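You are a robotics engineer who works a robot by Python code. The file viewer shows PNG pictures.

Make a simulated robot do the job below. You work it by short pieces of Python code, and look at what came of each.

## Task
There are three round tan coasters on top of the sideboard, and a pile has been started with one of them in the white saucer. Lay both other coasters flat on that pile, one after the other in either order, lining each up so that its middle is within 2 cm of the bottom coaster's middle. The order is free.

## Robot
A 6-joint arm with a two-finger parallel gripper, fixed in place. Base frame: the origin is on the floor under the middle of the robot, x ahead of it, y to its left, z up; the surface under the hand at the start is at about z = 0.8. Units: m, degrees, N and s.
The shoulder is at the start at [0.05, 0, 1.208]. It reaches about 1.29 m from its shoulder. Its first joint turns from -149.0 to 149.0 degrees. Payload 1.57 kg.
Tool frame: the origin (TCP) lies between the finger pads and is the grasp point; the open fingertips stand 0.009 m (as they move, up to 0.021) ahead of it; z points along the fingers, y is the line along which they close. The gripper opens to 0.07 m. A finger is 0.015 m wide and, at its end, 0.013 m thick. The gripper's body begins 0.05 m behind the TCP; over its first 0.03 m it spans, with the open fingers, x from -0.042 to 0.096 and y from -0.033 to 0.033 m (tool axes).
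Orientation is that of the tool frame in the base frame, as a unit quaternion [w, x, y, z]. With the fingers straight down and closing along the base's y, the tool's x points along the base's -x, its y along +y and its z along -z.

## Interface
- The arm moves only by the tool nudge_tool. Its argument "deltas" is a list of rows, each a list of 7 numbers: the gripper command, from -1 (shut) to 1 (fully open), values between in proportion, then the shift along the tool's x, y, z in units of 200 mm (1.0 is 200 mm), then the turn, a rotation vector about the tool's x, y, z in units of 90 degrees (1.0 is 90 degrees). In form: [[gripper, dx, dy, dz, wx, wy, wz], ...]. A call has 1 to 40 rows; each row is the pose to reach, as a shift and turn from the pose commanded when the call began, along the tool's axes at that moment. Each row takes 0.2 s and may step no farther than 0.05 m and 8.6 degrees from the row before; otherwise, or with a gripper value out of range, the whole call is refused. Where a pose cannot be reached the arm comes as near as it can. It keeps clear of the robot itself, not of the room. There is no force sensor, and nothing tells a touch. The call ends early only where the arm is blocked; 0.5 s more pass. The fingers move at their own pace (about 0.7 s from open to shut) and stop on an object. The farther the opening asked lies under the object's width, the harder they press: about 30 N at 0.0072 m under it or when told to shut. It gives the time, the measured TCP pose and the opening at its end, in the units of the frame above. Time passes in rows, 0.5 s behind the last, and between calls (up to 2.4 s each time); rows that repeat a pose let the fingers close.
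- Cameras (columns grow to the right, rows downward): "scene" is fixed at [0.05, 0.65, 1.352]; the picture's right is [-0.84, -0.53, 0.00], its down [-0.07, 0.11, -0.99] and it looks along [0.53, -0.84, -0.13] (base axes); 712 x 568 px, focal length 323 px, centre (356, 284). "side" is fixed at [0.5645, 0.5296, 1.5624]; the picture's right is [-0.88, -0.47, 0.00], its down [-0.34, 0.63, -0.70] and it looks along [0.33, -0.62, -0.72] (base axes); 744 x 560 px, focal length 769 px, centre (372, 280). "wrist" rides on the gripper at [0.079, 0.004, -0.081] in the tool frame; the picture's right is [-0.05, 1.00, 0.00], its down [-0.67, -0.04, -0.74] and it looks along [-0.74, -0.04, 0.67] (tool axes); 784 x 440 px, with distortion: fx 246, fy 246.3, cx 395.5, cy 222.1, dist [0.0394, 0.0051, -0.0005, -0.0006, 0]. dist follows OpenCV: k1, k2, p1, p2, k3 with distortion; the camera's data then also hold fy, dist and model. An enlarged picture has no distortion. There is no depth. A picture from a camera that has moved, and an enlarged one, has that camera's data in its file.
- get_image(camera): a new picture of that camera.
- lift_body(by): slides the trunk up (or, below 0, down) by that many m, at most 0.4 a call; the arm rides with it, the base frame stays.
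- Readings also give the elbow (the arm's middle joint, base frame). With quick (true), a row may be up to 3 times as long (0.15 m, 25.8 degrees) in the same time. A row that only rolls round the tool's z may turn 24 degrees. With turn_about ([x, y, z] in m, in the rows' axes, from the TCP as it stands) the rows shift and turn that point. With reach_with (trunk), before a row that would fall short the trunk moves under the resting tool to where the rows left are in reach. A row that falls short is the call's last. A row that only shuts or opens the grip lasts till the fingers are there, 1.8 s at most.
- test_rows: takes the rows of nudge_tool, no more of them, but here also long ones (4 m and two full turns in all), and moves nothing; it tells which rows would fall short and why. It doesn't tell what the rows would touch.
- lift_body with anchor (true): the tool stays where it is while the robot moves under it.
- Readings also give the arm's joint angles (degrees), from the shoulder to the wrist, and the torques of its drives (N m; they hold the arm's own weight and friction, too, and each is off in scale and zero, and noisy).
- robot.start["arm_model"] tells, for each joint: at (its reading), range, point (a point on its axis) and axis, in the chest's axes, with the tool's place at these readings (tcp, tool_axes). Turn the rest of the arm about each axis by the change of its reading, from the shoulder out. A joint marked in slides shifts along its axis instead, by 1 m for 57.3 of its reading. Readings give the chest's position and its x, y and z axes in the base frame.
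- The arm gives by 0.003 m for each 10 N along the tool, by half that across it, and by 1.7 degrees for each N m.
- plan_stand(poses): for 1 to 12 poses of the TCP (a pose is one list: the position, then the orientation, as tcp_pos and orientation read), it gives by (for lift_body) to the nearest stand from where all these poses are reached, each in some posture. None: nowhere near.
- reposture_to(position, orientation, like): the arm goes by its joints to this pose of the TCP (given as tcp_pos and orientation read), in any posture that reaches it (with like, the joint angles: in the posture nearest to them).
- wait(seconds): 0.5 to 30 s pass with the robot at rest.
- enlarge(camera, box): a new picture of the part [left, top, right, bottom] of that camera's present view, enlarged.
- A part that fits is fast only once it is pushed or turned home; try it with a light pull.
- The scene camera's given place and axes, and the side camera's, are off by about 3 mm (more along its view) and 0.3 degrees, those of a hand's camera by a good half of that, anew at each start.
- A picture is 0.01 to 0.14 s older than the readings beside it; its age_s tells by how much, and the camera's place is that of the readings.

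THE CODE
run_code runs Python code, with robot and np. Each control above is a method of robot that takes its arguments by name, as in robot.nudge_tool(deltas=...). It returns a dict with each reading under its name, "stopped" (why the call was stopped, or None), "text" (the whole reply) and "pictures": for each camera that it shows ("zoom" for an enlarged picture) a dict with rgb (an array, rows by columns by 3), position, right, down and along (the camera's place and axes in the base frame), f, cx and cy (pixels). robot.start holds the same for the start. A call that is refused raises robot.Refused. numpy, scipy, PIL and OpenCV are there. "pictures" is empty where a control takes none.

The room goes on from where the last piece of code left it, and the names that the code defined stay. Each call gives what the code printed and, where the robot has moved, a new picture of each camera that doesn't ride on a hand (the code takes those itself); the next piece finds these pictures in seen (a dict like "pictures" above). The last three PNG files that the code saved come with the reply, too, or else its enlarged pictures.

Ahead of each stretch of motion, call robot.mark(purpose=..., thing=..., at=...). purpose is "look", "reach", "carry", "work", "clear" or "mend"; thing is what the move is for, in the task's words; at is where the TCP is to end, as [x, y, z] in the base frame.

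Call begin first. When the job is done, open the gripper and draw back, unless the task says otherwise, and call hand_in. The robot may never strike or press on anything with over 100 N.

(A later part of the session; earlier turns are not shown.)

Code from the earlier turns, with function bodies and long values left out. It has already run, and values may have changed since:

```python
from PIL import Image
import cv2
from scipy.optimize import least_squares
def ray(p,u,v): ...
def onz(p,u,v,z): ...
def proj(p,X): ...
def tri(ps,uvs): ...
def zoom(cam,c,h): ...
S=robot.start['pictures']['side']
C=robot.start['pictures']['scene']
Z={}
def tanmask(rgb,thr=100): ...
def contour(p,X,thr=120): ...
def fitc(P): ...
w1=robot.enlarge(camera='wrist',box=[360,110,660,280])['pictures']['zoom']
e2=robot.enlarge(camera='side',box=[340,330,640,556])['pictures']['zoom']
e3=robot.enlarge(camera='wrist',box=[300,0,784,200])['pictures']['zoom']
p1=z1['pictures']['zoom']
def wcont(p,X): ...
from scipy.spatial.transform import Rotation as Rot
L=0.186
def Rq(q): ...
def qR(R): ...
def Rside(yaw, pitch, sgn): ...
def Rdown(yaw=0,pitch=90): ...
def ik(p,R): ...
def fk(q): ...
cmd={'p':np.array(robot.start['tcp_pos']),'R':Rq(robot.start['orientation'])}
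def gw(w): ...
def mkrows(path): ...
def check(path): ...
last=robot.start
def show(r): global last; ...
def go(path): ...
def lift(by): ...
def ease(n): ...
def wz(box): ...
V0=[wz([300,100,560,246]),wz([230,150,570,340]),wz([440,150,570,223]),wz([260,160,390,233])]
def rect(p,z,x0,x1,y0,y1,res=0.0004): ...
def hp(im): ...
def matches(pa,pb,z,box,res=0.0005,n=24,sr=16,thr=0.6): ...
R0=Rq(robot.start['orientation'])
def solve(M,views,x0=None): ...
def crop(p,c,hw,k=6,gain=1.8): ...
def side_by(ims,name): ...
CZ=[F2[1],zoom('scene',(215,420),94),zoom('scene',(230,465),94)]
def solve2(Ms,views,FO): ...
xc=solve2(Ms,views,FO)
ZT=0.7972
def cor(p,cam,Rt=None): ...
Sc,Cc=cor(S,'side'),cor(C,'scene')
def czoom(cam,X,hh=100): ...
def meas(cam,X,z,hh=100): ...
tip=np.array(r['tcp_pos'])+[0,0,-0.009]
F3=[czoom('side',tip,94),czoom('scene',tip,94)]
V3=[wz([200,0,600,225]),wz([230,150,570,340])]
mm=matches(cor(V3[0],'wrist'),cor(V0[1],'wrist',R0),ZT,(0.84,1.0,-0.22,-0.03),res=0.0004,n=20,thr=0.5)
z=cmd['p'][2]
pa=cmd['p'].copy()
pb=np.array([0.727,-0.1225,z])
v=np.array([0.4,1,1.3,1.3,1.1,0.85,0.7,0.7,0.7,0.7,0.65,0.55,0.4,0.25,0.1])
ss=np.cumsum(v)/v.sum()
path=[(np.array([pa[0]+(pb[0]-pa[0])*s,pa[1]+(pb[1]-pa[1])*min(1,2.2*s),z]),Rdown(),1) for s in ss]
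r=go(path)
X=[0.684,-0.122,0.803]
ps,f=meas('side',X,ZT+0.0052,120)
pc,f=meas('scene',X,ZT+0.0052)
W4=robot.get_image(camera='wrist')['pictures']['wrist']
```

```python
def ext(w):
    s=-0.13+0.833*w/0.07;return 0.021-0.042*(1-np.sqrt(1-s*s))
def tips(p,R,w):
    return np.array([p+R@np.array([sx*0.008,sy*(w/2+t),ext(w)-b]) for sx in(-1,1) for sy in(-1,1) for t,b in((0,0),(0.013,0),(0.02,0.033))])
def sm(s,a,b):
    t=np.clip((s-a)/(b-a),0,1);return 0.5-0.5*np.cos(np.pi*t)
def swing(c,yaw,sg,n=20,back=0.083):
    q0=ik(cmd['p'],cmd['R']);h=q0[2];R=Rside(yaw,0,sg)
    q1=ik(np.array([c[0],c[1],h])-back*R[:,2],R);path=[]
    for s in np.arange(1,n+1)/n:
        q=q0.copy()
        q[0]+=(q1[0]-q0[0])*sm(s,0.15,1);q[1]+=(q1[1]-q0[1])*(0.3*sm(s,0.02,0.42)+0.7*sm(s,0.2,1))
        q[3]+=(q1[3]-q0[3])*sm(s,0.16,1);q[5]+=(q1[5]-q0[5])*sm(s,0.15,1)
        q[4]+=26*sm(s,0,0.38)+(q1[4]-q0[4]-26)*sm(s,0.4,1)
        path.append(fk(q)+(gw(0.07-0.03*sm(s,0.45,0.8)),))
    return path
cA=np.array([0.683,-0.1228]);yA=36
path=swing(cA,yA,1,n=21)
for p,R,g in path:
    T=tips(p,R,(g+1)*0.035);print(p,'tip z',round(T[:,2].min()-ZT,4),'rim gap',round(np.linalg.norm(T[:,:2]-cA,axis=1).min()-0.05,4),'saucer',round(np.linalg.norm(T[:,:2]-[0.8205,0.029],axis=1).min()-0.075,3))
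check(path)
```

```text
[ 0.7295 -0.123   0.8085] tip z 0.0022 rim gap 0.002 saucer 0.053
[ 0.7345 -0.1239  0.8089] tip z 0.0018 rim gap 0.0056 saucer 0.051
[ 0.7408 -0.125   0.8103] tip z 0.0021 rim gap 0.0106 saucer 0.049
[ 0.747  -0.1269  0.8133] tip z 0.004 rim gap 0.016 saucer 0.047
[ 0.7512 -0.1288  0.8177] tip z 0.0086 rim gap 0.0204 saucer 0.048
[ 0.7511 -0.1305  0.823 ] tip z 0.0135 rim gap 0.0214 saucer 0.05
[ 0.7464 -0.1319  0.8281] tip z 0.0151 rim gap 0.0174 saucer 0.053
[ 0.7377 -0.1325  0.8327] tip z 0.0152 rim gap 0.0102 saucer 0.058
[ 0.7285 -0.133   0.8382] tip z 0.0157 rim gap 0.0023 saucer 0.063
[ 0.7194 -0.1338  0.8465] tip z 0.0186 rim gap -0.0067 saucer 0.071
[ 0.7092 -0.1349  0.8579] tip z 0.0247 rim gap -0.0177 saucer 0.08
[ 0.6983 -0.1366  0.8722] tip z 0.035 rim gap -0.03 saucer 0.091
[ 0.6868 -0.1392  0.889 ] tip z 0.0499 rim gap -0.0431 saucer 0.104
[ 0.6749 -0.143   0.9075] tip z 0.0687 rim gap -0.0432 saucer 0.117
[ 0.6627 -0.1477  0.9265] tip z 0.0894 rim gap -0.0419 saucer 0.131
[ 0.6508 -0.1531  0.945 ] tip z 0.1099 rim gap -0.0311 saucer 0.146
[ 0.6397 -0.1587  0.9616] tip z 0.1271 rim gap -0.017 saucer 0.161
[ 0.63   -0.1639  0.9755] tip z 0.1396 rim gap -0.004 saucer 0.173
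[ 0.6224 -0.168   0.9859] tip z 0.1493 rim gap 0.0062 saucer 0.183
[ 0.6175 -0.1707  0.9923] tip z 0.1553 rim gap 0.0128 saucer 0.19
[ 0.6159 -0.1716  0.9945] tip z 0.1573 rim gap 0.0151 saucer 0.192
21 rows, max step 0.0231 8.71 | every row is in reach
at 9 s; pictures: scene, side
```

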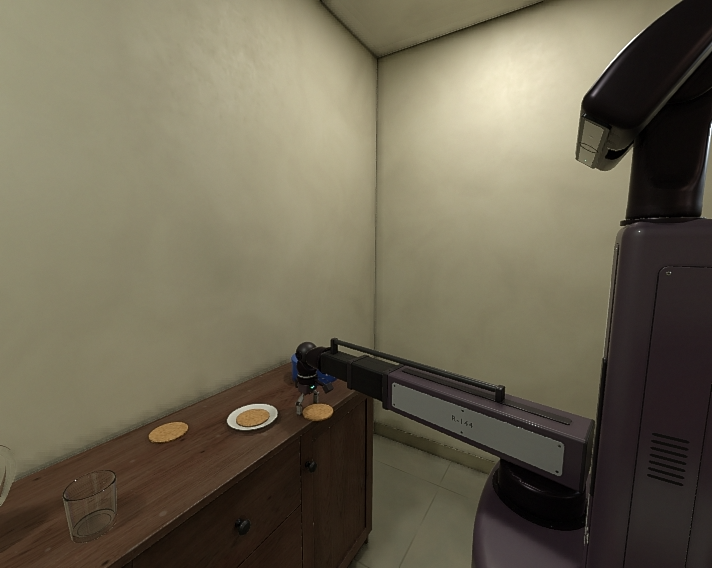

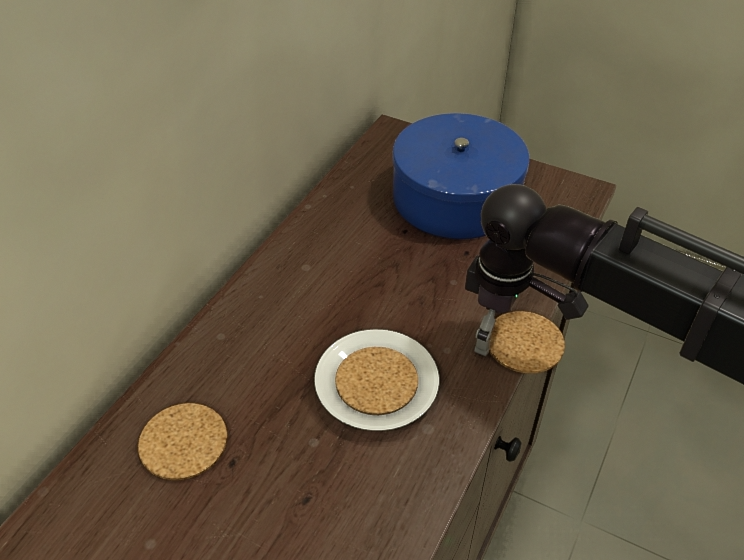

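```python
def swing(c,yaw,sg,n=23,back=0.083):
    q0=ik(cmd['p'],cmd['R']);h=q0[2];R=Rside(yaw,0,sg)
    q1=ik(np.array([c[0],c[1],h])-back*R[:,2],R);path=[]
    for s in np.arange(1,n+1)/n:
        q=q0.copy()
        q[0]+=(q1[0]-q0[0])*sm(s,0.16,1);q[1]+=(q1[1]-q0[1])*(0.3*sm(s,0.02,0.38)+0.7*sm(s,0.22,1))
        q[3]+=(q1[3]-q0[3])*sm(s,0.16,1);q[5]+=(q1[5]-q0[5])*sm(s,0.15,1)
        q[4]+=29*sm(s,0,0.36)+(q1[4]-q0[4]-29)*sm(s,0.4,1)
        path.append(fk(q)+(gw(0.07-0.03*sm(s,0.45,0.8)),))
    return path
path=swing(cA,yA,1)
def over(path,c):
    zz=[]
    for p,R,g in path[2:]:
        T=tips(p,R,(g+1)*0.035)
        if np.linalg.norm(T[:,:2]-c,axis=1).min()<0.056: zz.append(T[:,2].min()-ZT)
    return min(zz),min(tips(p,R,(g+1)*0.035)[:,2].min()-ZT for p,R,g in path)
print(over(path,cA));rows,ms,ma=mkrows(path);print(ms,ma)
assert over(path,cA)[0]>0.018 and ma<8.5
robot.mark(purpose='reach',thing='coaster beside the biscuit tin',at=[0.640,-0.154,0.801])
r=go(path)
ps,f=meas('side',[0.683,-0.122,0.803],ZT+0.0052,120);print(f)
pc,f=meas('scene',[0.683,-0.122,0.803],ZT+0.0052);print(f)
W5=robot.get_image(camera='wrist')['pictures']['wrist'];Image.fromarray(W5['rgb']).save('c.png')
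Image.fromarray(czoom('scene',cmd['p']-0.05*cmd['R'][:,2],110)['rgb']).save('b.png')
```

```text
(np.float64(0.02264561755543626), np.float64(0.0017603926883733578))
0.02124103470118528 7.972414491995268
t 14.3 stopped None tcp [0.6149, -0.1705, 0.995] cmd [ 0.6159 -0.1716  0.9945] rot err [ 0.04 -0.11  0.11] w 0.0396 chest [-0.0004, -0.0006, 0.9944] 
  q [34.1, 0.0, 0.8, 0.4, 90.1, -70.2, -0.1] tq [0.19, -0.11, -0.19, -0.16, 1.28, -0.01, -0.04]
(array([ 0.685 , -0.1227]), np.float64(0.04971602445036172), np.float64(0.0002792756755874775))
(array([ 0.6851, -0.1228]), np.float64(0.049664866845363), np.float64(0.0004456164504376892))
at 14 s; pictures: scene, side, c.png, b.png
```

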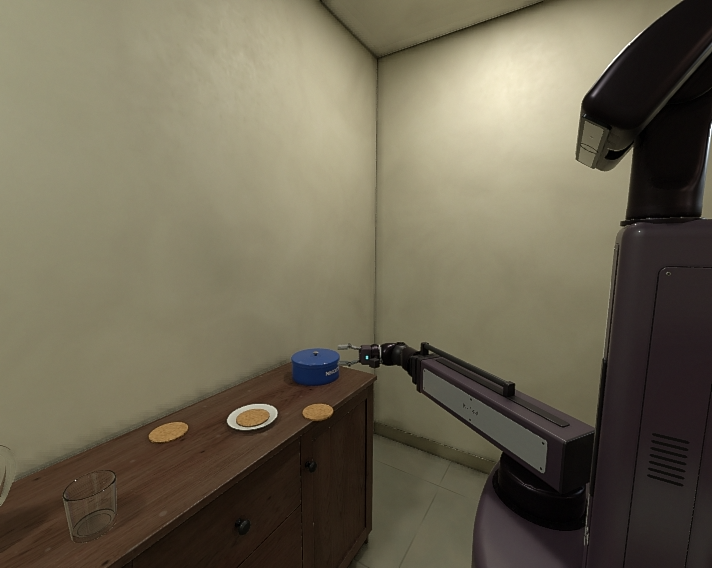

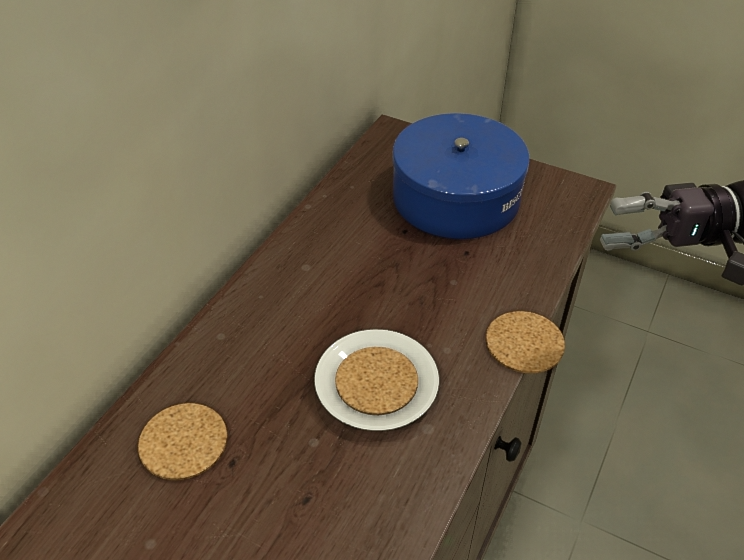

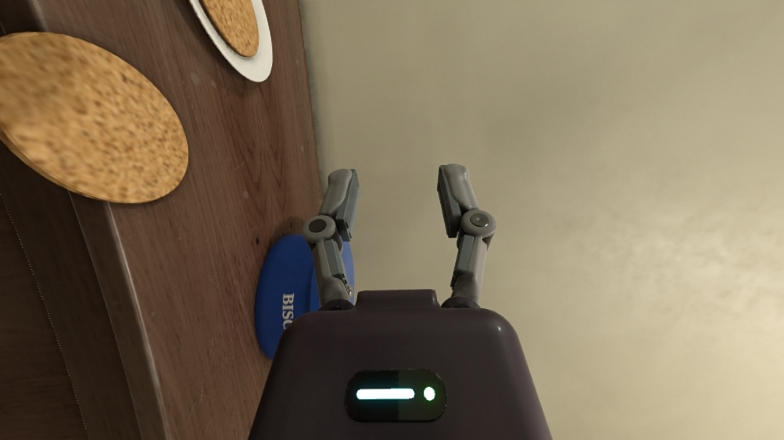

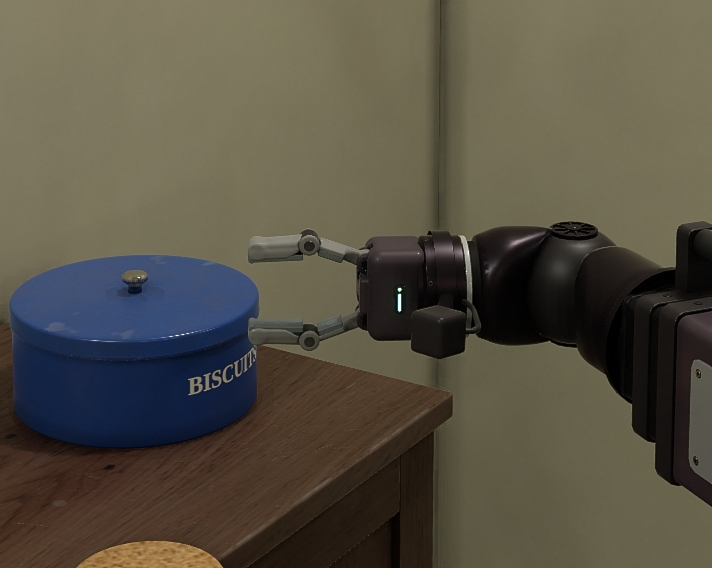

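```python
r=lift(-0.193)
ps,f=meas('side',[0.685,-0.122,0.803],ZT+0.0052,140);print(f)
pc=czoom('scene',[0.65,-0.14,0.80],94)
W6=cor(wz([250,90,550,258]),'wrist')
im=W6['rgb'].copy()
th=np.linspace(0,2*np.pi,120)
def circ(c,z,r=0.05): return np.c_[c[0]+r*np.cos(th),c[1]+r*np.sin(th),np.full_like(th,z)]
for zz in (ZT,ZT+0.006):
    for u,v in proj(W6,circ([0.685,-0.1228],zz)): cv2.circle(im,(int(u),int(v)),1,(0,255,0),-1)
Image.fromarray(ps['rgb']).save('a.png');Image.fromarray(pc['rgb']).save('b.png');Image.fromarray(im).save('c.png')
```

```text
t 17.0 stopped None tcp [0.6159, -0.1702, 0.8038] cmd [ 0.6159 -0.1716  0.8015] rot err [-0.25  0.22  0.29] w 0.0396 chest [0.0007, 0.0, 0.8032] 
  q [34.1, 0.0, 0.8, 0.4, 89.9, -70.2, 0.0] tq [0.26, -0.12, 0.24, 0.31, 1.11, 0.01, 0.04]
(array([ 0.6849, -0.1226]), np.float64(0.049753392786545704), np.float64(0.00015150355930296277))
at 17 s; pictures: scene, side, a.png, b.png, c.png
```

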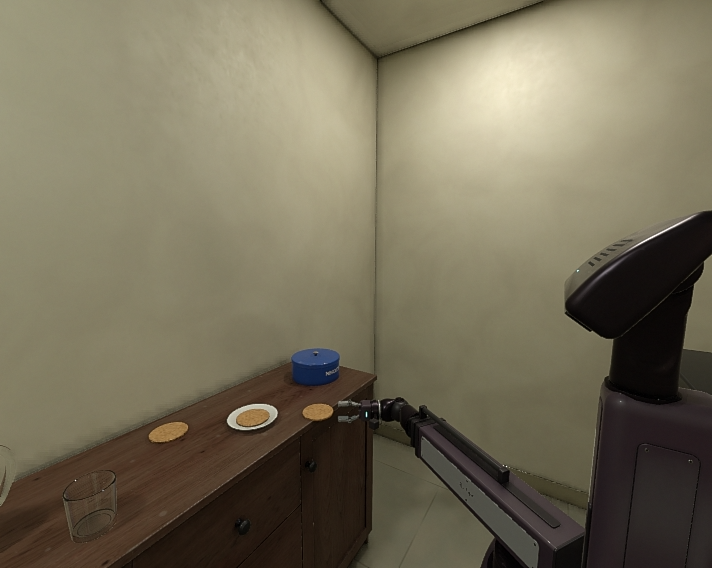

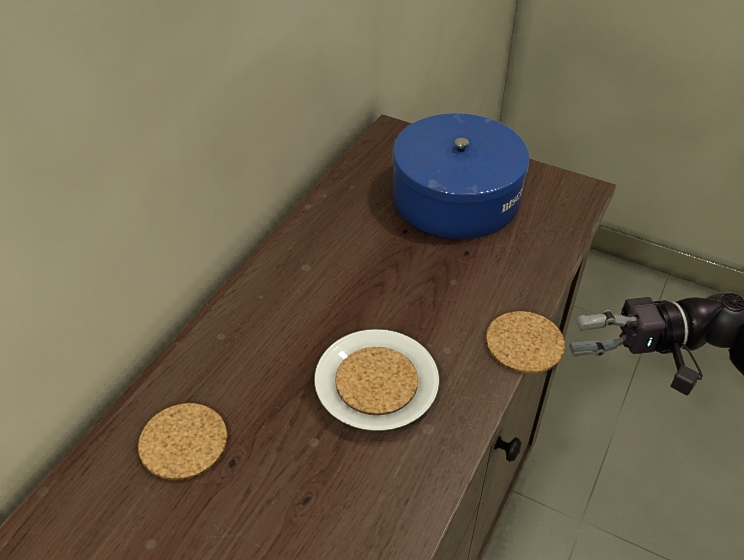

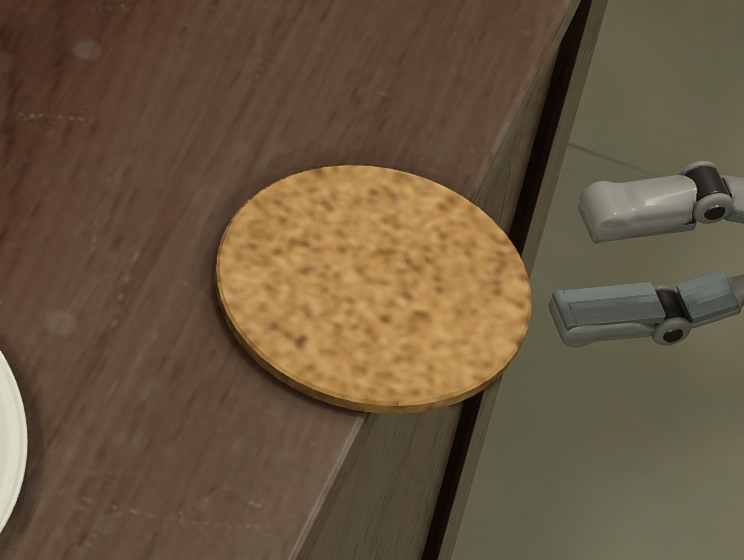

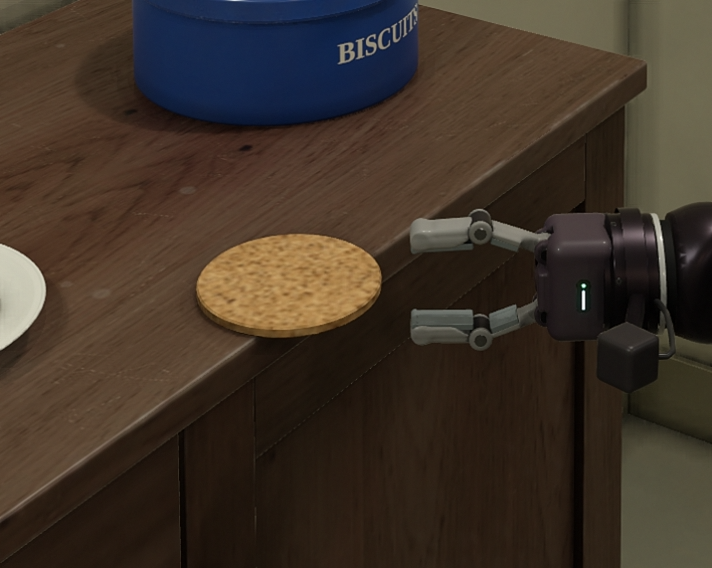

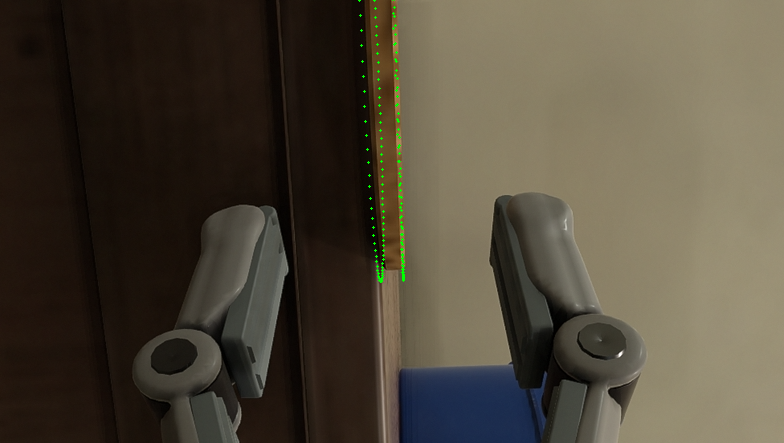

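```python
cA=np.array([0.685,-0.1227]);R=cmd['R'].copy();pa=cmd['p'].copy()
pb=np.array([cA[0],cA[1],pa[2]])-0.053*R[:,2]
path=[(pa+(pb-pa)*s,R,gw(w)) for s,w in zip(ease(4),(0.04,0.036,0.028,0.02))]+[(pb,R,-1)]
check(path)
robot.mark(purpose='reach',thing='coaster beside the biscuit tin',at=list(map(float,pb)))
r=go(path)
ps,f=meas('side',[0.685,-0.122,0.803],ZT+0.0052,140);print(f)
pc=czoom('scene',[0.65,-0.14,0.80],94)
W7=cor(wz([250,90,550,258]),'wrist')
Image.fromarray(ps['rgb']).save('a.png');Image.fromarray(pc['rgb']).save('b.png');Image.fromarray(W7['rgb']).save('c.png')
```

```text
5 rows, max step 0.0112 0 | every row is in reach
t 18.5 stopped None tcp [0.6428, -0.1531, 0.8026] cmd [ 0.6421 -0.1539  0.8015] rot err [-0.14  0.07  0.22] w 0.0061 chest [0.0007, 0.0, 0.8032] 
  q [30.8, 0.0, 1.2, 0.8, 89.9, -66.9, 0.0] tq [-0.06, -0.11, 0.03, 0.06, 1.08, 0.0, 0.0]
(array([ 0.687 , -0.1213]), np.float64(0.04829382082545965), np.float64(0.0046001329771404335))
at 19 s; pictures: scene, side, a.png, b.png, c.png
```

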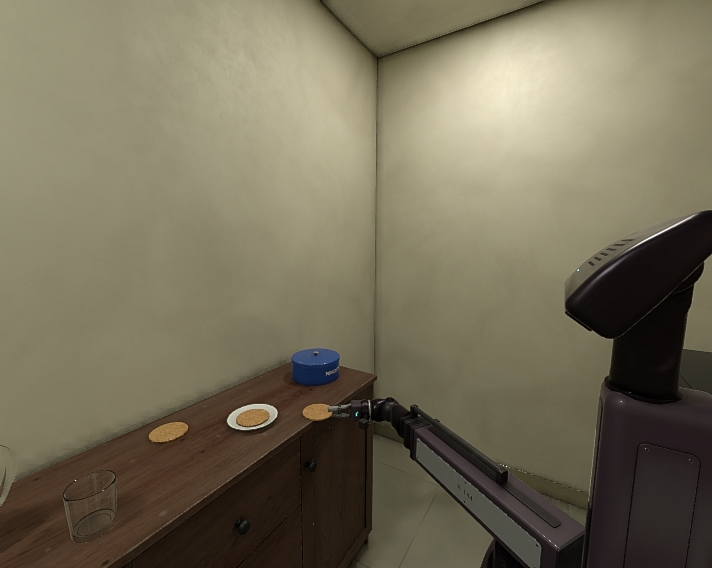

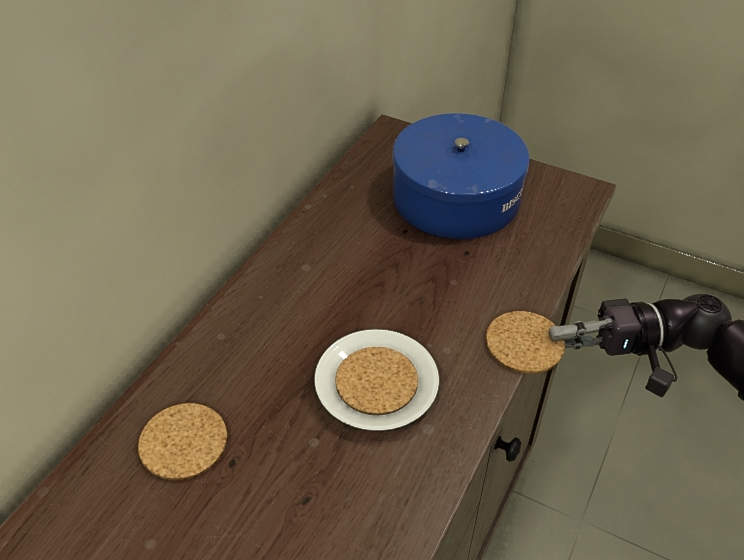

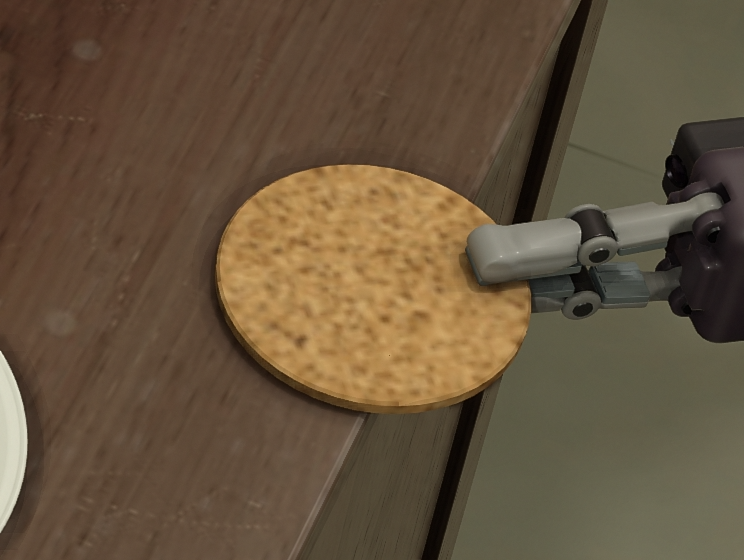

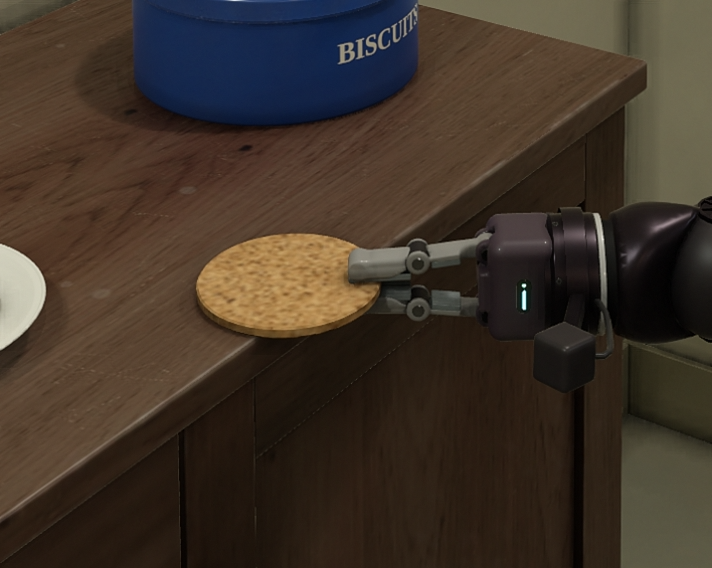

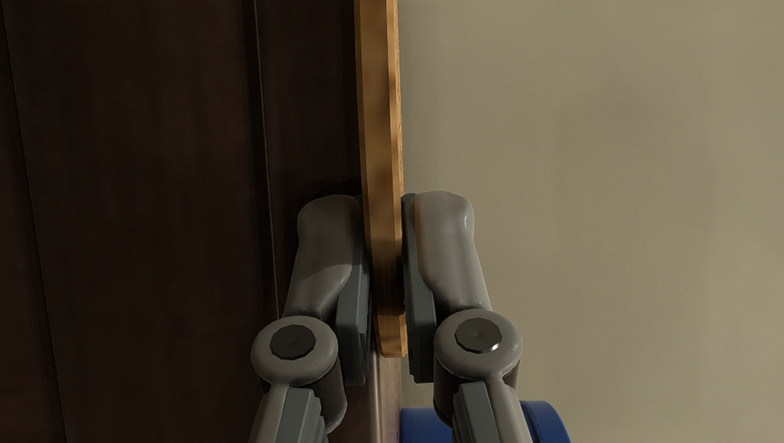

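```python
robot.mark(purpose='carry',thing='coaster beside the biscuit tin',at=[0.7815,0.0007,0.8785])
r=lift(0.184)
X=cmd['p']+0.053*cmd['R'][:,2]
def rfit(p,X,z,thr=120):
    c=contour(p,X,thr);P=onz(p,c[:,0],c[:,1],z)[:,:2];c0=np.array(X[:2])
    s=least_squares(lambda x:np.linalg.norm(P-x[:2],axis=1)-x[2],[*c0,0.0497],loss='cauchy',f_scale=0.0003)
    return s.x,float((np.abs(s.fun)<0.0006).mean())
ps=czoom('side',X,160);pc=czoom('scene',X,94)
print(X,rfit(ps,X,X[2]+0.002),rfit(pc,X,X[2]+0.001))
W8=cor(wz([250,90,550,258]),'wrist')
Image.fromarray(ps['rgb']).save('a.png');Image.fromarray(pc['rgb']).save('b.png');Image.fromarray(W8['rgb']).save('c.png')
PP=[czoom(cam,[0.8205,0.029,0.8155],94) for cam in('side','scene')]
def texmatch(pa,pb,c,z,hw=0.03,res=0.0004,sr=20):
    b=(c[0]-hw-sr*res,c[0]+hw+sr*res,c[1]-hw-sr*res,c[1]+hw+sr*res)
    A=hp(rect(pa,z,*b,res))[sr:-sr,sr:-sr];B=hp(rect(pb,z,*b,res))
    m=cv2.matchTemplate(B,A,cv2.TM_CCOEFF_NORMED);u,v=np.unravel_index(m.argmax(),m.shape)
    return np.array([u-sr,v-sr])*res,round(float(m.max()),2)
for z in (0.813,0.8145,0.816,0.8175):
    print(z,texmatch(PP[0],PP[1],[0.8205,0.029],z),texmatch(PP[0],cor(w1,'wrist',R0),[0.8205,0.04],z,hw=0.02),rfit(PP[0],[0.8205,0.029,z],z-0.001))
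```

```text
t 21.1 stopped None tcp [0.6416, -0.1529, 0.9853] cmd [ 0.6421 -0.1539  0.9855] rot err [ 0.14 -0.07  0.14] w 0.0061 chest [0.0004, 0.0005, 0.9865] 
  q [30.8, 0.0, 1.2, 0.8, 90.1, -67.0, -0.1] tq [0.18, -0.08, 0.17, 0.32, 1.29, 0.01, -0.04]
[ 0.685  -0.1227  0.9855] (array([ 0.6842, -0.1213,  0.0499]), 0.5894117647058823) (array([ 0.6831, -0.1216,  0.0497]), 0.5439024390243903)
0.813 (array([ 0.002 , -0.0012]), 0.99) (array([0.0008, 0.0028]), 0.99) (array([0.8211, 0.0273, 0.0499]), 0.981974921630094)
0.8145 (array([ 0.0004, -0.0004]), 0.99) (array([0.    , 0.0008]), 1.0) (array([0.8205, 0.0284, 0.0498]), 0.981974921630094)
0.816 (array([-0.0012,  0.0004]), 0.99) (array([-0.0008, -0.0012]), 1.0) (array([0.82  , 0.0294, 0.0497]), 0.981974921630094)
0.8175 (array([-0.0028,  0.0012]), 0.99) (array([-0.0016, -0.0032]), 1.0) (array([0.8195, 0.0304, 0.0496]), 0.981974921630094)
at 21 s; pictures: scene, side, a.png, b.png, c.png
```

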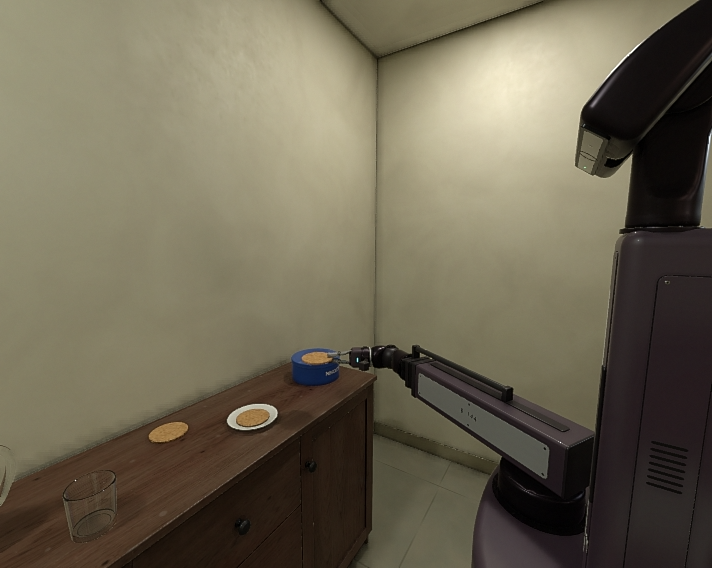

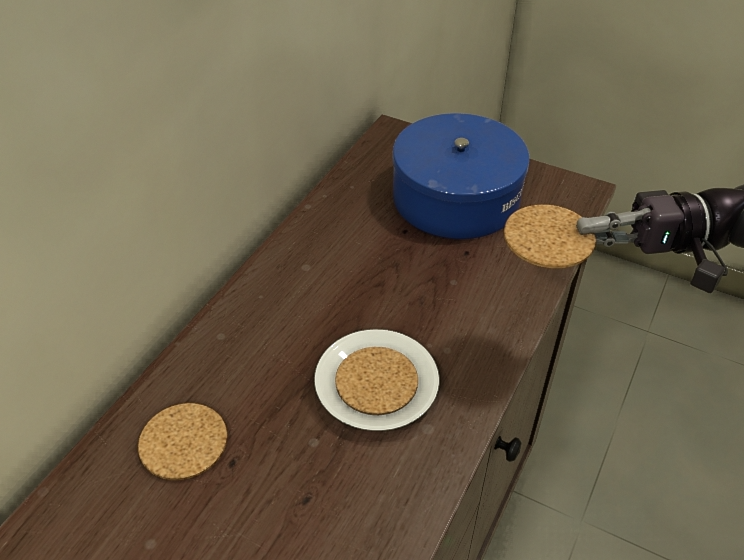

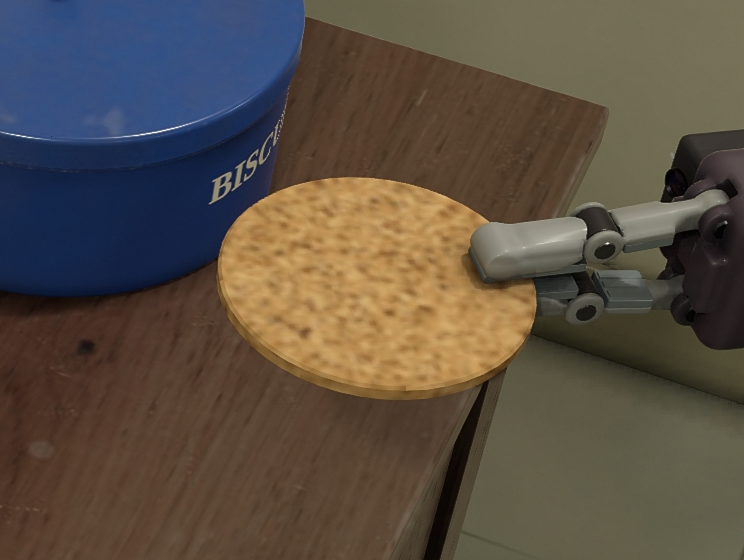

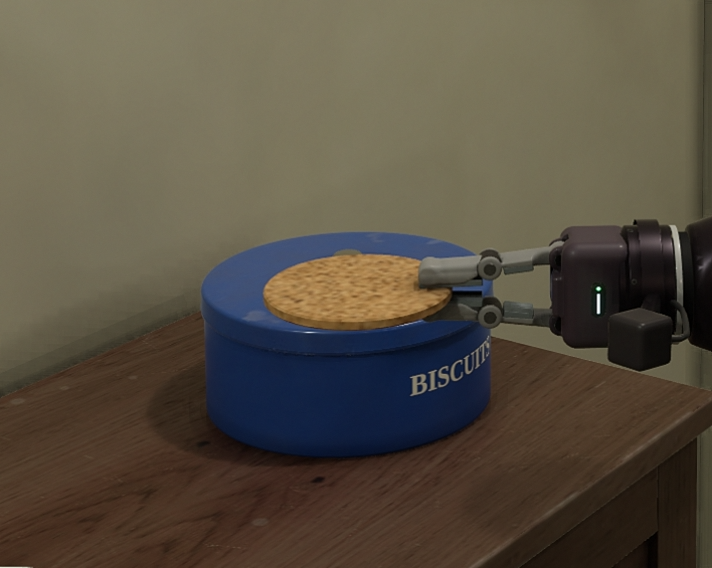

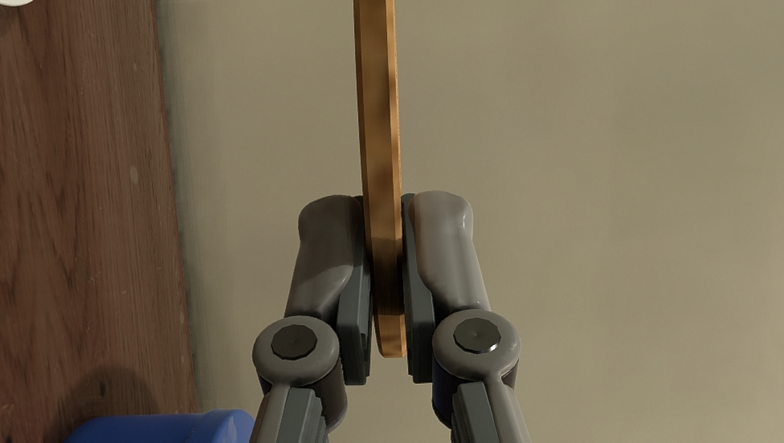

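```python
from scipy.optimize import brentq
cP=np.array([0.8206,0.0282]);ZP=0.815
def carry(yaw,sg,ztop,cz,c,inset=0.045,n=14,gap=0.001):
    h=ik(cmd['p'],cmd['R'])[2];far=L+cz+0.049
    a=brentq(lambda a:h-far*np.sin(a)-0.003*np.cos(a)-ztop-gap,0,1.2)
    u=np.array([np.cos(np.radians(yaw)),np.sin(np.radians(yaw))])
    w1=np.r_[c+(inset-far*np.cos(a)+0.003*np.sin(a))*u,h];w0=cmd['p']-L*cmd['R'][:,2]
    path=[]
    for s in np.arange(1,n+1)/n:
        R=Rside(yaw,np.degrees(a)*sm(s,0.08,1),sg);w=w0+(w1-w0)*sm(s,0,0.9)
        path.append((w+L*R[:,2],R,-1))
    return path,np.degrees(a)
path,a0=carry(yA,1,ZP,0.053,cP)
for p,R,g in path: print(p,p+0.102*R[:,2]-0.003*R[:,1])
print(a0);check(path)
robot.mark(purpose='carry',thing='coaster beside the biscuit tin',at=list(map(float,path[-1][0])))
r=go(path)
X=[0.81,0.02,0.835]
ps=czoom('side',X,150);pc=czoom('scene',X,94)
W9=cor(wz([230,60,570,250]),'wrist')
Image.fromarray(ps['rgb']).save('a.png');Image.fromarray(pc['rgb']).save('b.png');Image.fromarray(W9['rgb']).save('c.png')
```

```text
[ 0.6449 -0.1511  0.9855] [ 0.7274 -0.0911  0.9825]
[ 0.6529 -0.1428  0.9842] [ 0.7354 -0.0829  0.9805]
[ 0.6657 -0.1298  0.9796] [ 0.7481 -0.0699  0.9733]
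[ 0.6822 -0.1128  0.9719] [ 0.7643 -0.0531  0.9614]
[ 0.7012 -0.0931  0.9617] [ 0.7827 -0.0339  0.9456]
[ 0.7212 -0.0722  0.9496] [ 0.8017 -0.0137  0.9269]
[ 0.7406 -0.0515  0.9364] [0.8196 0.0058 0.9065]
[ 0.7583 -0.0325  0.923 ] [0.8352 0.0234 0.8859]
[ 0.773  -0.0163  0.9104] [0.8475 0.0379 0.8664]
[ 0.7839 -0.0037  0.8991] [0.8559 0.0485 0.8491]
[0.7908 0.0045 0.8899] [0.8603 0.055  0.835 ]
[0.7933 0.0081 0.8831] [0.8608 0.0571 0.8245]
[0.792  0.0074 0.879 ] [0.8583 0.0556 0.8181]
[0.7912 0.0068 0.8776] [0.857  0.0547 0.816 ]
35.45451646616921
14 rows, max step 0.0313 4.31 | every row is in reach
t 24.1 stopped None tcp [0.7907, 0.0072, 0.8785] cmd [0.7912 0.0068 0.8776] rot err [-0.11  0.09 -0.07] w 0.0061 chest [0.0, -0.0001, 0.9867] 
  q [7.5, 0.0, 4.3, 3.9, 44.0, -53.7, 31.5] tq [-0.41, -0.07, -0.28, -0.19, 0.68, 0.6, 0.02]
at 24 s; pictures: scene, side, a.png, b.png, c.png
```

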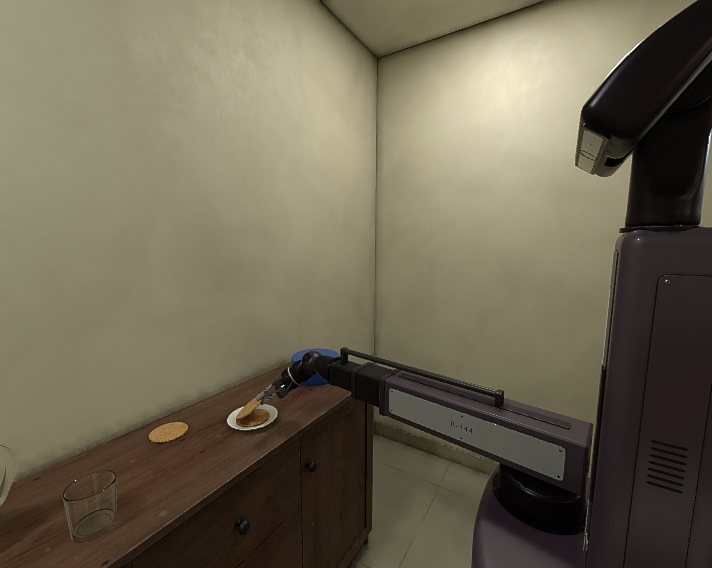

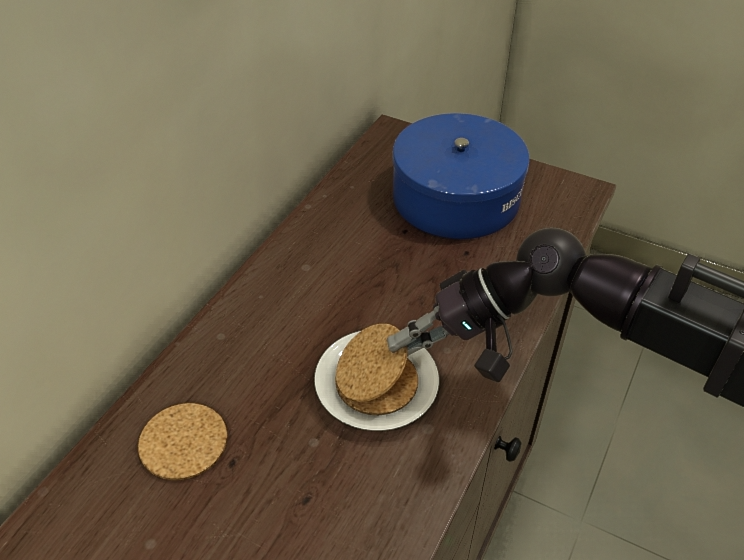

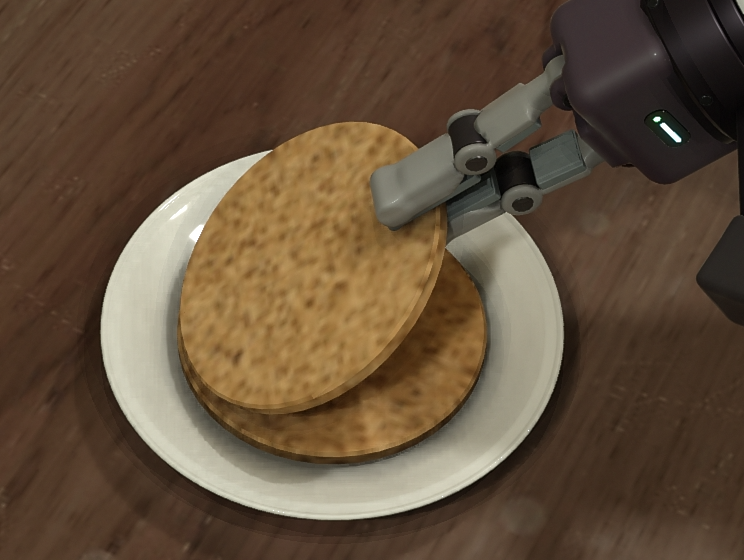

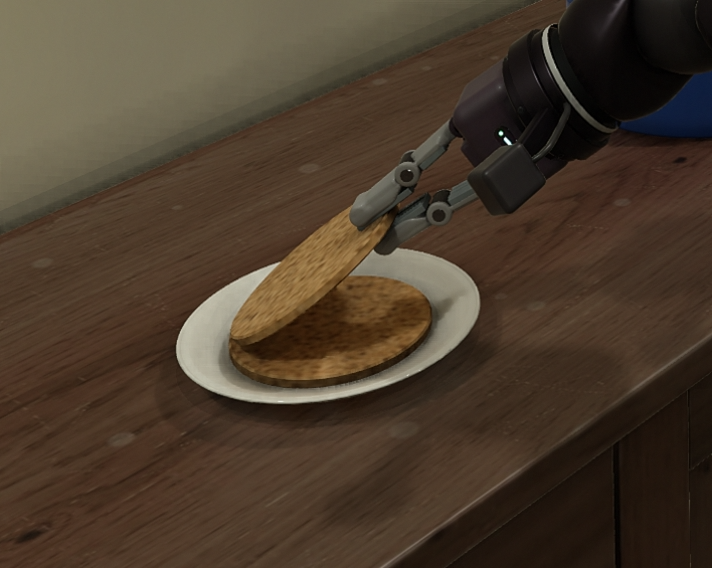

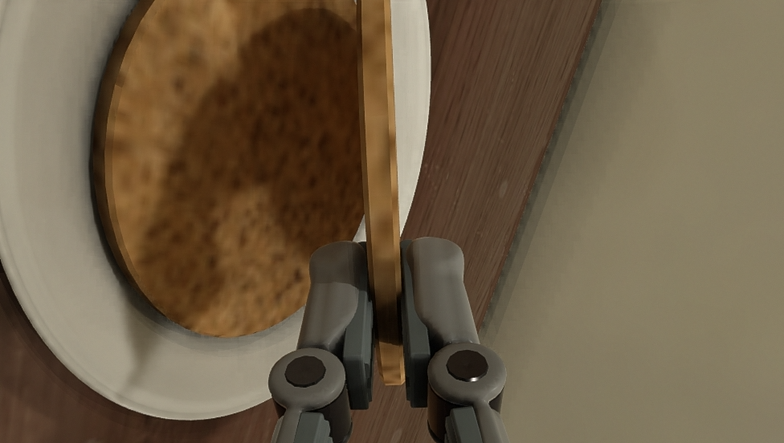

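```python
def release(yaw,sg,ztop,c,inset=0.045,w=0.028,zend=0.0145,n=9):
    h=ik(cmd['p'],cmd['R'])[2];u=np.array([np.cos(np.radians(yaw)),np.sin(np.radians(yaw))])
    e=ext(w);R=cmd['R'];tip0=cmd['p']+e*R[:,2]-sg*w/2*R[:,1]
    s0,z0=(tip0[:2]-c)@u,tip0[2];s1,z1=inset-0.098-0.009,ztop+zend
    path=[(cmd['p'].copy(),R.copy(),gw(w))]
    for t in ease(n):
        s=s0+(s1-s0)*t;z=z0+(z1-z0)*(1-(1-min(1,t/0.9))**1.15)
        a=brentq(lambda a:h-(L+e)*np.sin(a)-w/2*np.cos(a)-z,0,1.3)
        R=Rside(yaw,np.degrees(a),sg);tip=np.r_[c+s*u,z]
        path.append((tip-e*R[:,2]+sg*w/2*R[:,1],R,gw(w)))
        print(round(s,4),round(z,4),round(np.degrees(a),1),'depth',round(0.098-np.hypot(inset-s,z-ztop),4))
    return path
path=release(yA,1,ZP,cP);check(path)
robot.mark(purpose='clear',thing='coaster beside the biscuit tin',at=list(map(float,path[-1][0])))
r=go(path)
X=[0.81,0.02,0.825]
ps=czoom('side',X,150);pc=czoom('scene',X,94)
W10=cor(wz([200,20,560,222]),'wrist')
print(rfit(ps,[0.82,0.028,0.821],0.820))
Image.fromarray(ps['rgb']).save('a.png');Image.fromarray(pc['rgb']).save('b.png');Image.fromarray(W10['rgb']).save('c.png')
```

```text
-0.0291 0.8536 35.8 depth 0.0145
-0.032 0.8508 36.8 depth 0.013
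-0.0366 0.8467 38.3 depth 0.0105
-0.0421 0.8418 40.2 depth 0.0069
-0.048 0.8369 42.1 depth 0.0025
-0.0535 0.8327 43.8 depth -0.0021
-0.058 0.8298 45.0 depth -0.0061
-0.061 0.8295 45.1 depth -0.009
-0.062 0.8295 45.1 depth -0.01
10 rows, max step 0.0069 1.93 | every row is in reach
t 27.0 stopped None tcp [0.7664, -0.0107, 0.856] cmd [ 0.767  -0.0108  0.8536] rot err [ 0.48 -0.27 -0.2 ] w 0.0278 chest [0.0003, 0.0001, 0.9858] 
  q [8.3, 0.0, 4.1, 3.7, 35.2, -59.5, 36.0] tq [-0.1, -0.12, 0.26, 0.24, 0.62, 0.59, 0.01]
(array([0.8189, 0.0267, 0.0497]), 0.8559113300492611)
at 27 s; pictures: scene, side, a.png, b.png, c.png
```

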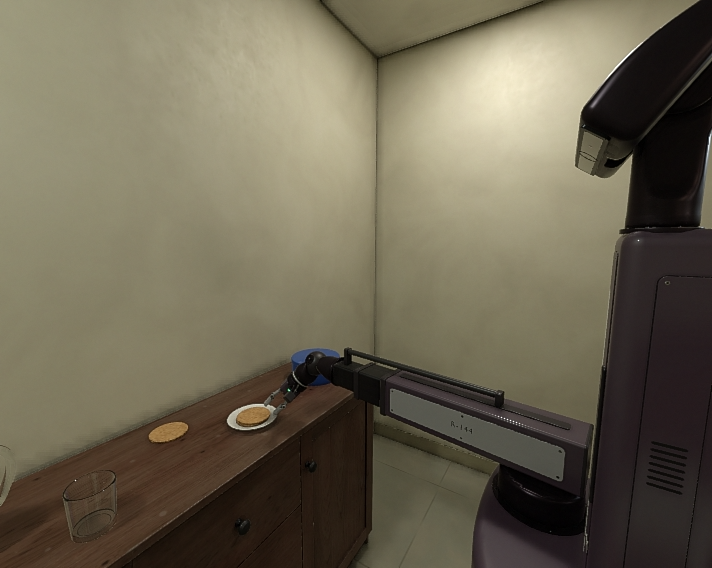

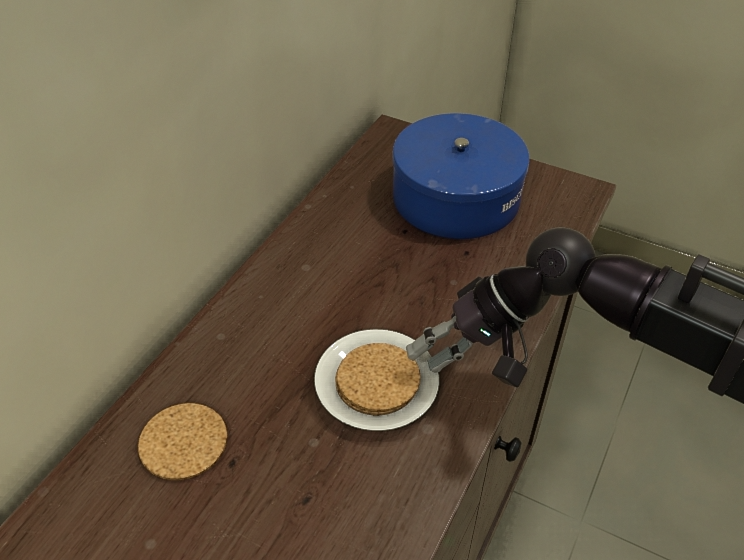

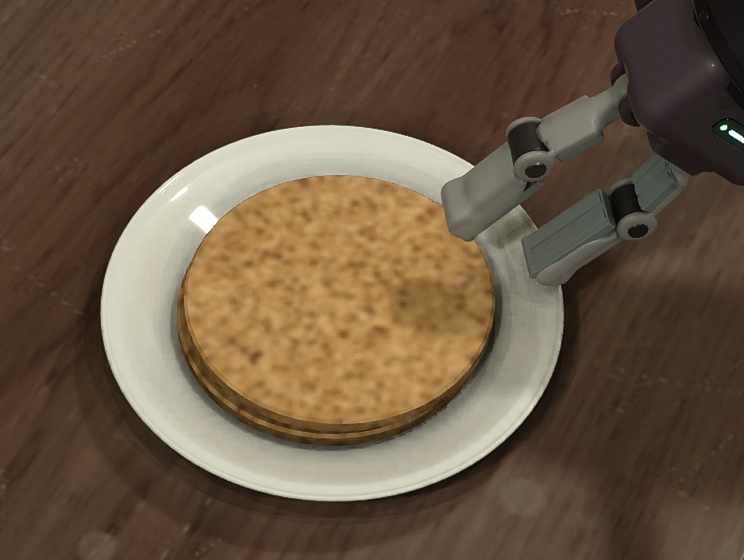

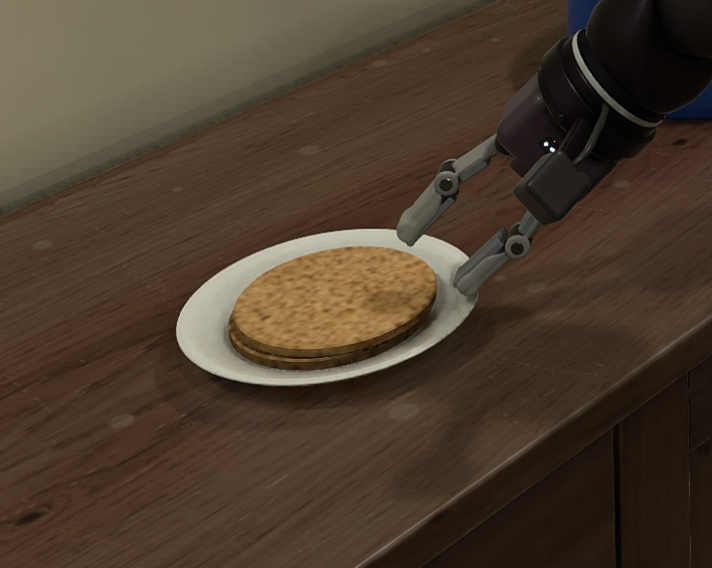

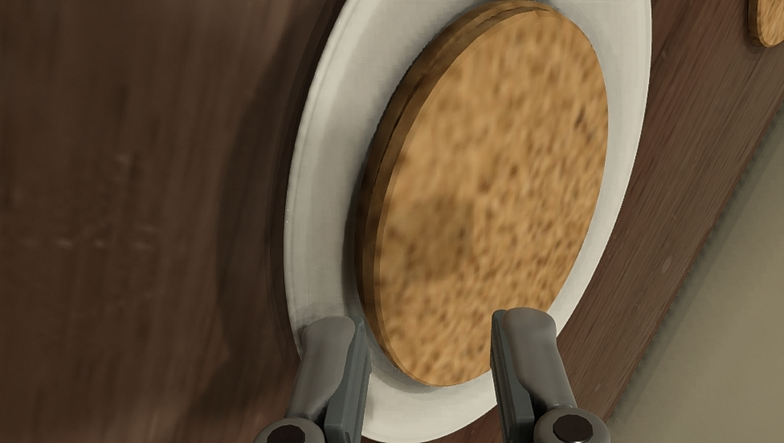

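```python
print(rfit(czoom('side',[0.9805,0.2017,0.803]),[0.9805,0.2017,0.803],ZT+0.005))
cB=np.array([0.9805,0.2017]);h=ik(cmd['p'],cmd['R'])[2];print(h)
aB=np.degrees(brentq(lambda a:h-0.195*np.sin(a)-0.0075*np.cos(a)-(ZT+0.002),0.9,1.5));print(aB)
def Ryr(yaw,pitch,roll): return Rdown(yaw,pitch)@Rot.from_euler('z',roll,degrees=True).as_matrix()
a_now=np.degrees(np.arcsin(-cmd['R'][2,2]));t0=cmd['p'][:2].copy();t1=np.array([cB[0]+0.056,cB[1]])
path=[];n=20
for s in np.arange(1,n+1)/n:
    pitch=a_now-9*sm(s,0,0.22)+(aB-a_now+9)*sm(s,0.38,1)
    R=Ryr(yA*(1-sm(s,0.08,0.85)),pitch,90*(1-sm(s,0.12,0.88)))
    xy=t0+(t1-t0)*sm(s,0.06,0.82)
    path.append((np.r_[xy,h+L*R[2,2]],R,gw(0.028+0.042*sm(s,0.4,0.7))))
def clear(path,objs):
    for p,R,g in path:
        T=tips(p,R,(g+1)*0.035);cam=p+R@np.array([0.089,0.004,-0.09]);o=[]
        for c,rr,zt in objs:
            d=np.hypot(np.maximum(np.linalg.norm(T[:,:2]-c,axis=1)-rr,0),np.maximum(T[:,2]-zt,0)).min()
            dc=np.hypot(max(np.linalg.norm(cam[:2]-c)-rr,0),max(cam[2]-zt,0))-0.024
            o+=[d,dc]
        print(p,'tipz',round(T[:,2].min()-ZT,4),'camz',round(cam[2]-0.024-ZT,3),np.round(o,3),ik(p,R)[3:].round(0))
clear(path,[(cP,0.053,0.821),(cP,0.075,0.8175),(cB,0.05,0.8032)]);check(path)
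```

```text
(array([0.9806, 0.2016, 0.0498]), 0.9816653934300993)
0.9854999999999998
70.48160077735515
[ 0.767  -0.0108  0.8562] tipz 0.0256 camz 0.1 [0.014 0.12  0.005 0.108 0.225 0.31 ] [ 36. -59.  35.]
[ 0.7688 -0.0093  0.8628] tipz 0.032 camz 0.104 [0.016 0.123 0.012 0.111 0.225 0.312] [ 39. -58.  34.]
[ 0.7762 -0.0035  0.8704] tipz 0.0395 camz 0.108 [0.016 0.122 0.019 0.111 0.22  0.307] [ 41. -55.  33.]
[0.7889 0.0065 0.8753] tipz 0.0442 camz 0.108 [0.02  0.116 0.024 0.106 0.207 0.294] [ 42. -53.  32.]
[0.8065 0.0204 0.8758] tipz 0.0443 camz 0.103 [0.021 0.104 0.024 0.095 0.187 0.273] [ 40. -50.  32.]
[0.828  0.0374 0.8758] tipz 0.044 camz 0.096 [0.02  0.091 0.024 0.084 0.162 0.246] [ 36. -47.  31.]
[0.8528 0.0569 0.8758] tipz 0.044 camz 0.088 [0.02  0.079 0.024 0.073 0.135 0.217] [ 32. -44.  30.]
[0.8796 0.078  0.8756] tipz 0.0441 camz 0.078 [0.03  0.071 0.024 0.063 0.108 0.185] [ 26. -41.  30.]
[0.9073 0.0999 0.873 ] tipz 0.0417 camz 0.067 [0.042 0.067 0.037 0.057 0.081 0.152] [ 19. -40.  30.]
[0.9348 0.1216 0.8679] tipz 0.0368 camz 0.057 [0.064 0.071 0.048 0.057 0.06  0.12 ] [ 11. -40.  31.]
[0.9609 0.1421 0.8607] tipz 0.0314 camz 0.048 [0.088 0.081 0.069 0.064 0.041 0.092] [  4. -42.  30.]
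[0.9845 0.1607 0.8523] tipz 0.0271 camz 0.041 [0.111 0.094 0.09  0.075 0.029 0.068] [ -1. -46.  29.]
[1.0046 0.1765 0.8433] tipz 0.0237 camz 0.037 [0.132 0.108 0.111 0.088 0.022 0.051] [ -5. -50.  26.]
[1.0203 0.1889 0.8347] tipz 0.0199 camz 0.036 [0.152 0.119 0.131 0.099 0.017 0.04 ] [ -6. -55.  23.]
[1.0309 0.1973 0.827 ] tipz 0.0153 camz 0.036 [0.168 0.128 0.146 0.107 0.014 0.035] [ -7. -59.  19.]
[1.036  0.2013 0.8207] tipz 0.011 camz 0.038 [0.176 0.131 0.155 0.111 0.013 0.034] [ -6. -63.  16.]
[1.0365 0.2017 0.8159] tipz 0.0072 camz 0.04 [0.179 0.131 0.157 0.111 0.013 0.036] [ -6. -66.  14.]
[1.0365 0.2017 0.8127] tipz 0.0043 camz 0.042 [0.179 0.133 0.158 0.113 0.013 0.037] [ -5. -69.  13.]
[1.0365 0.2017 0.8108] tipz 0.0025 camz 0.044 [0.18  0.134 0.158 0.114 0.012 0.038] [ -4. -70.  13.]
[1.0365 0.2017 0.8102] tipz 0.002 camz 0.044 [0.18  0.134 0.158 0.114 0.012 0.039] [ -4. -71.  13.]
20 rows, max step 0.0354 7.97 | every row is in reach
at 27 s; pictures: scene, side, 122_zoom.png
```

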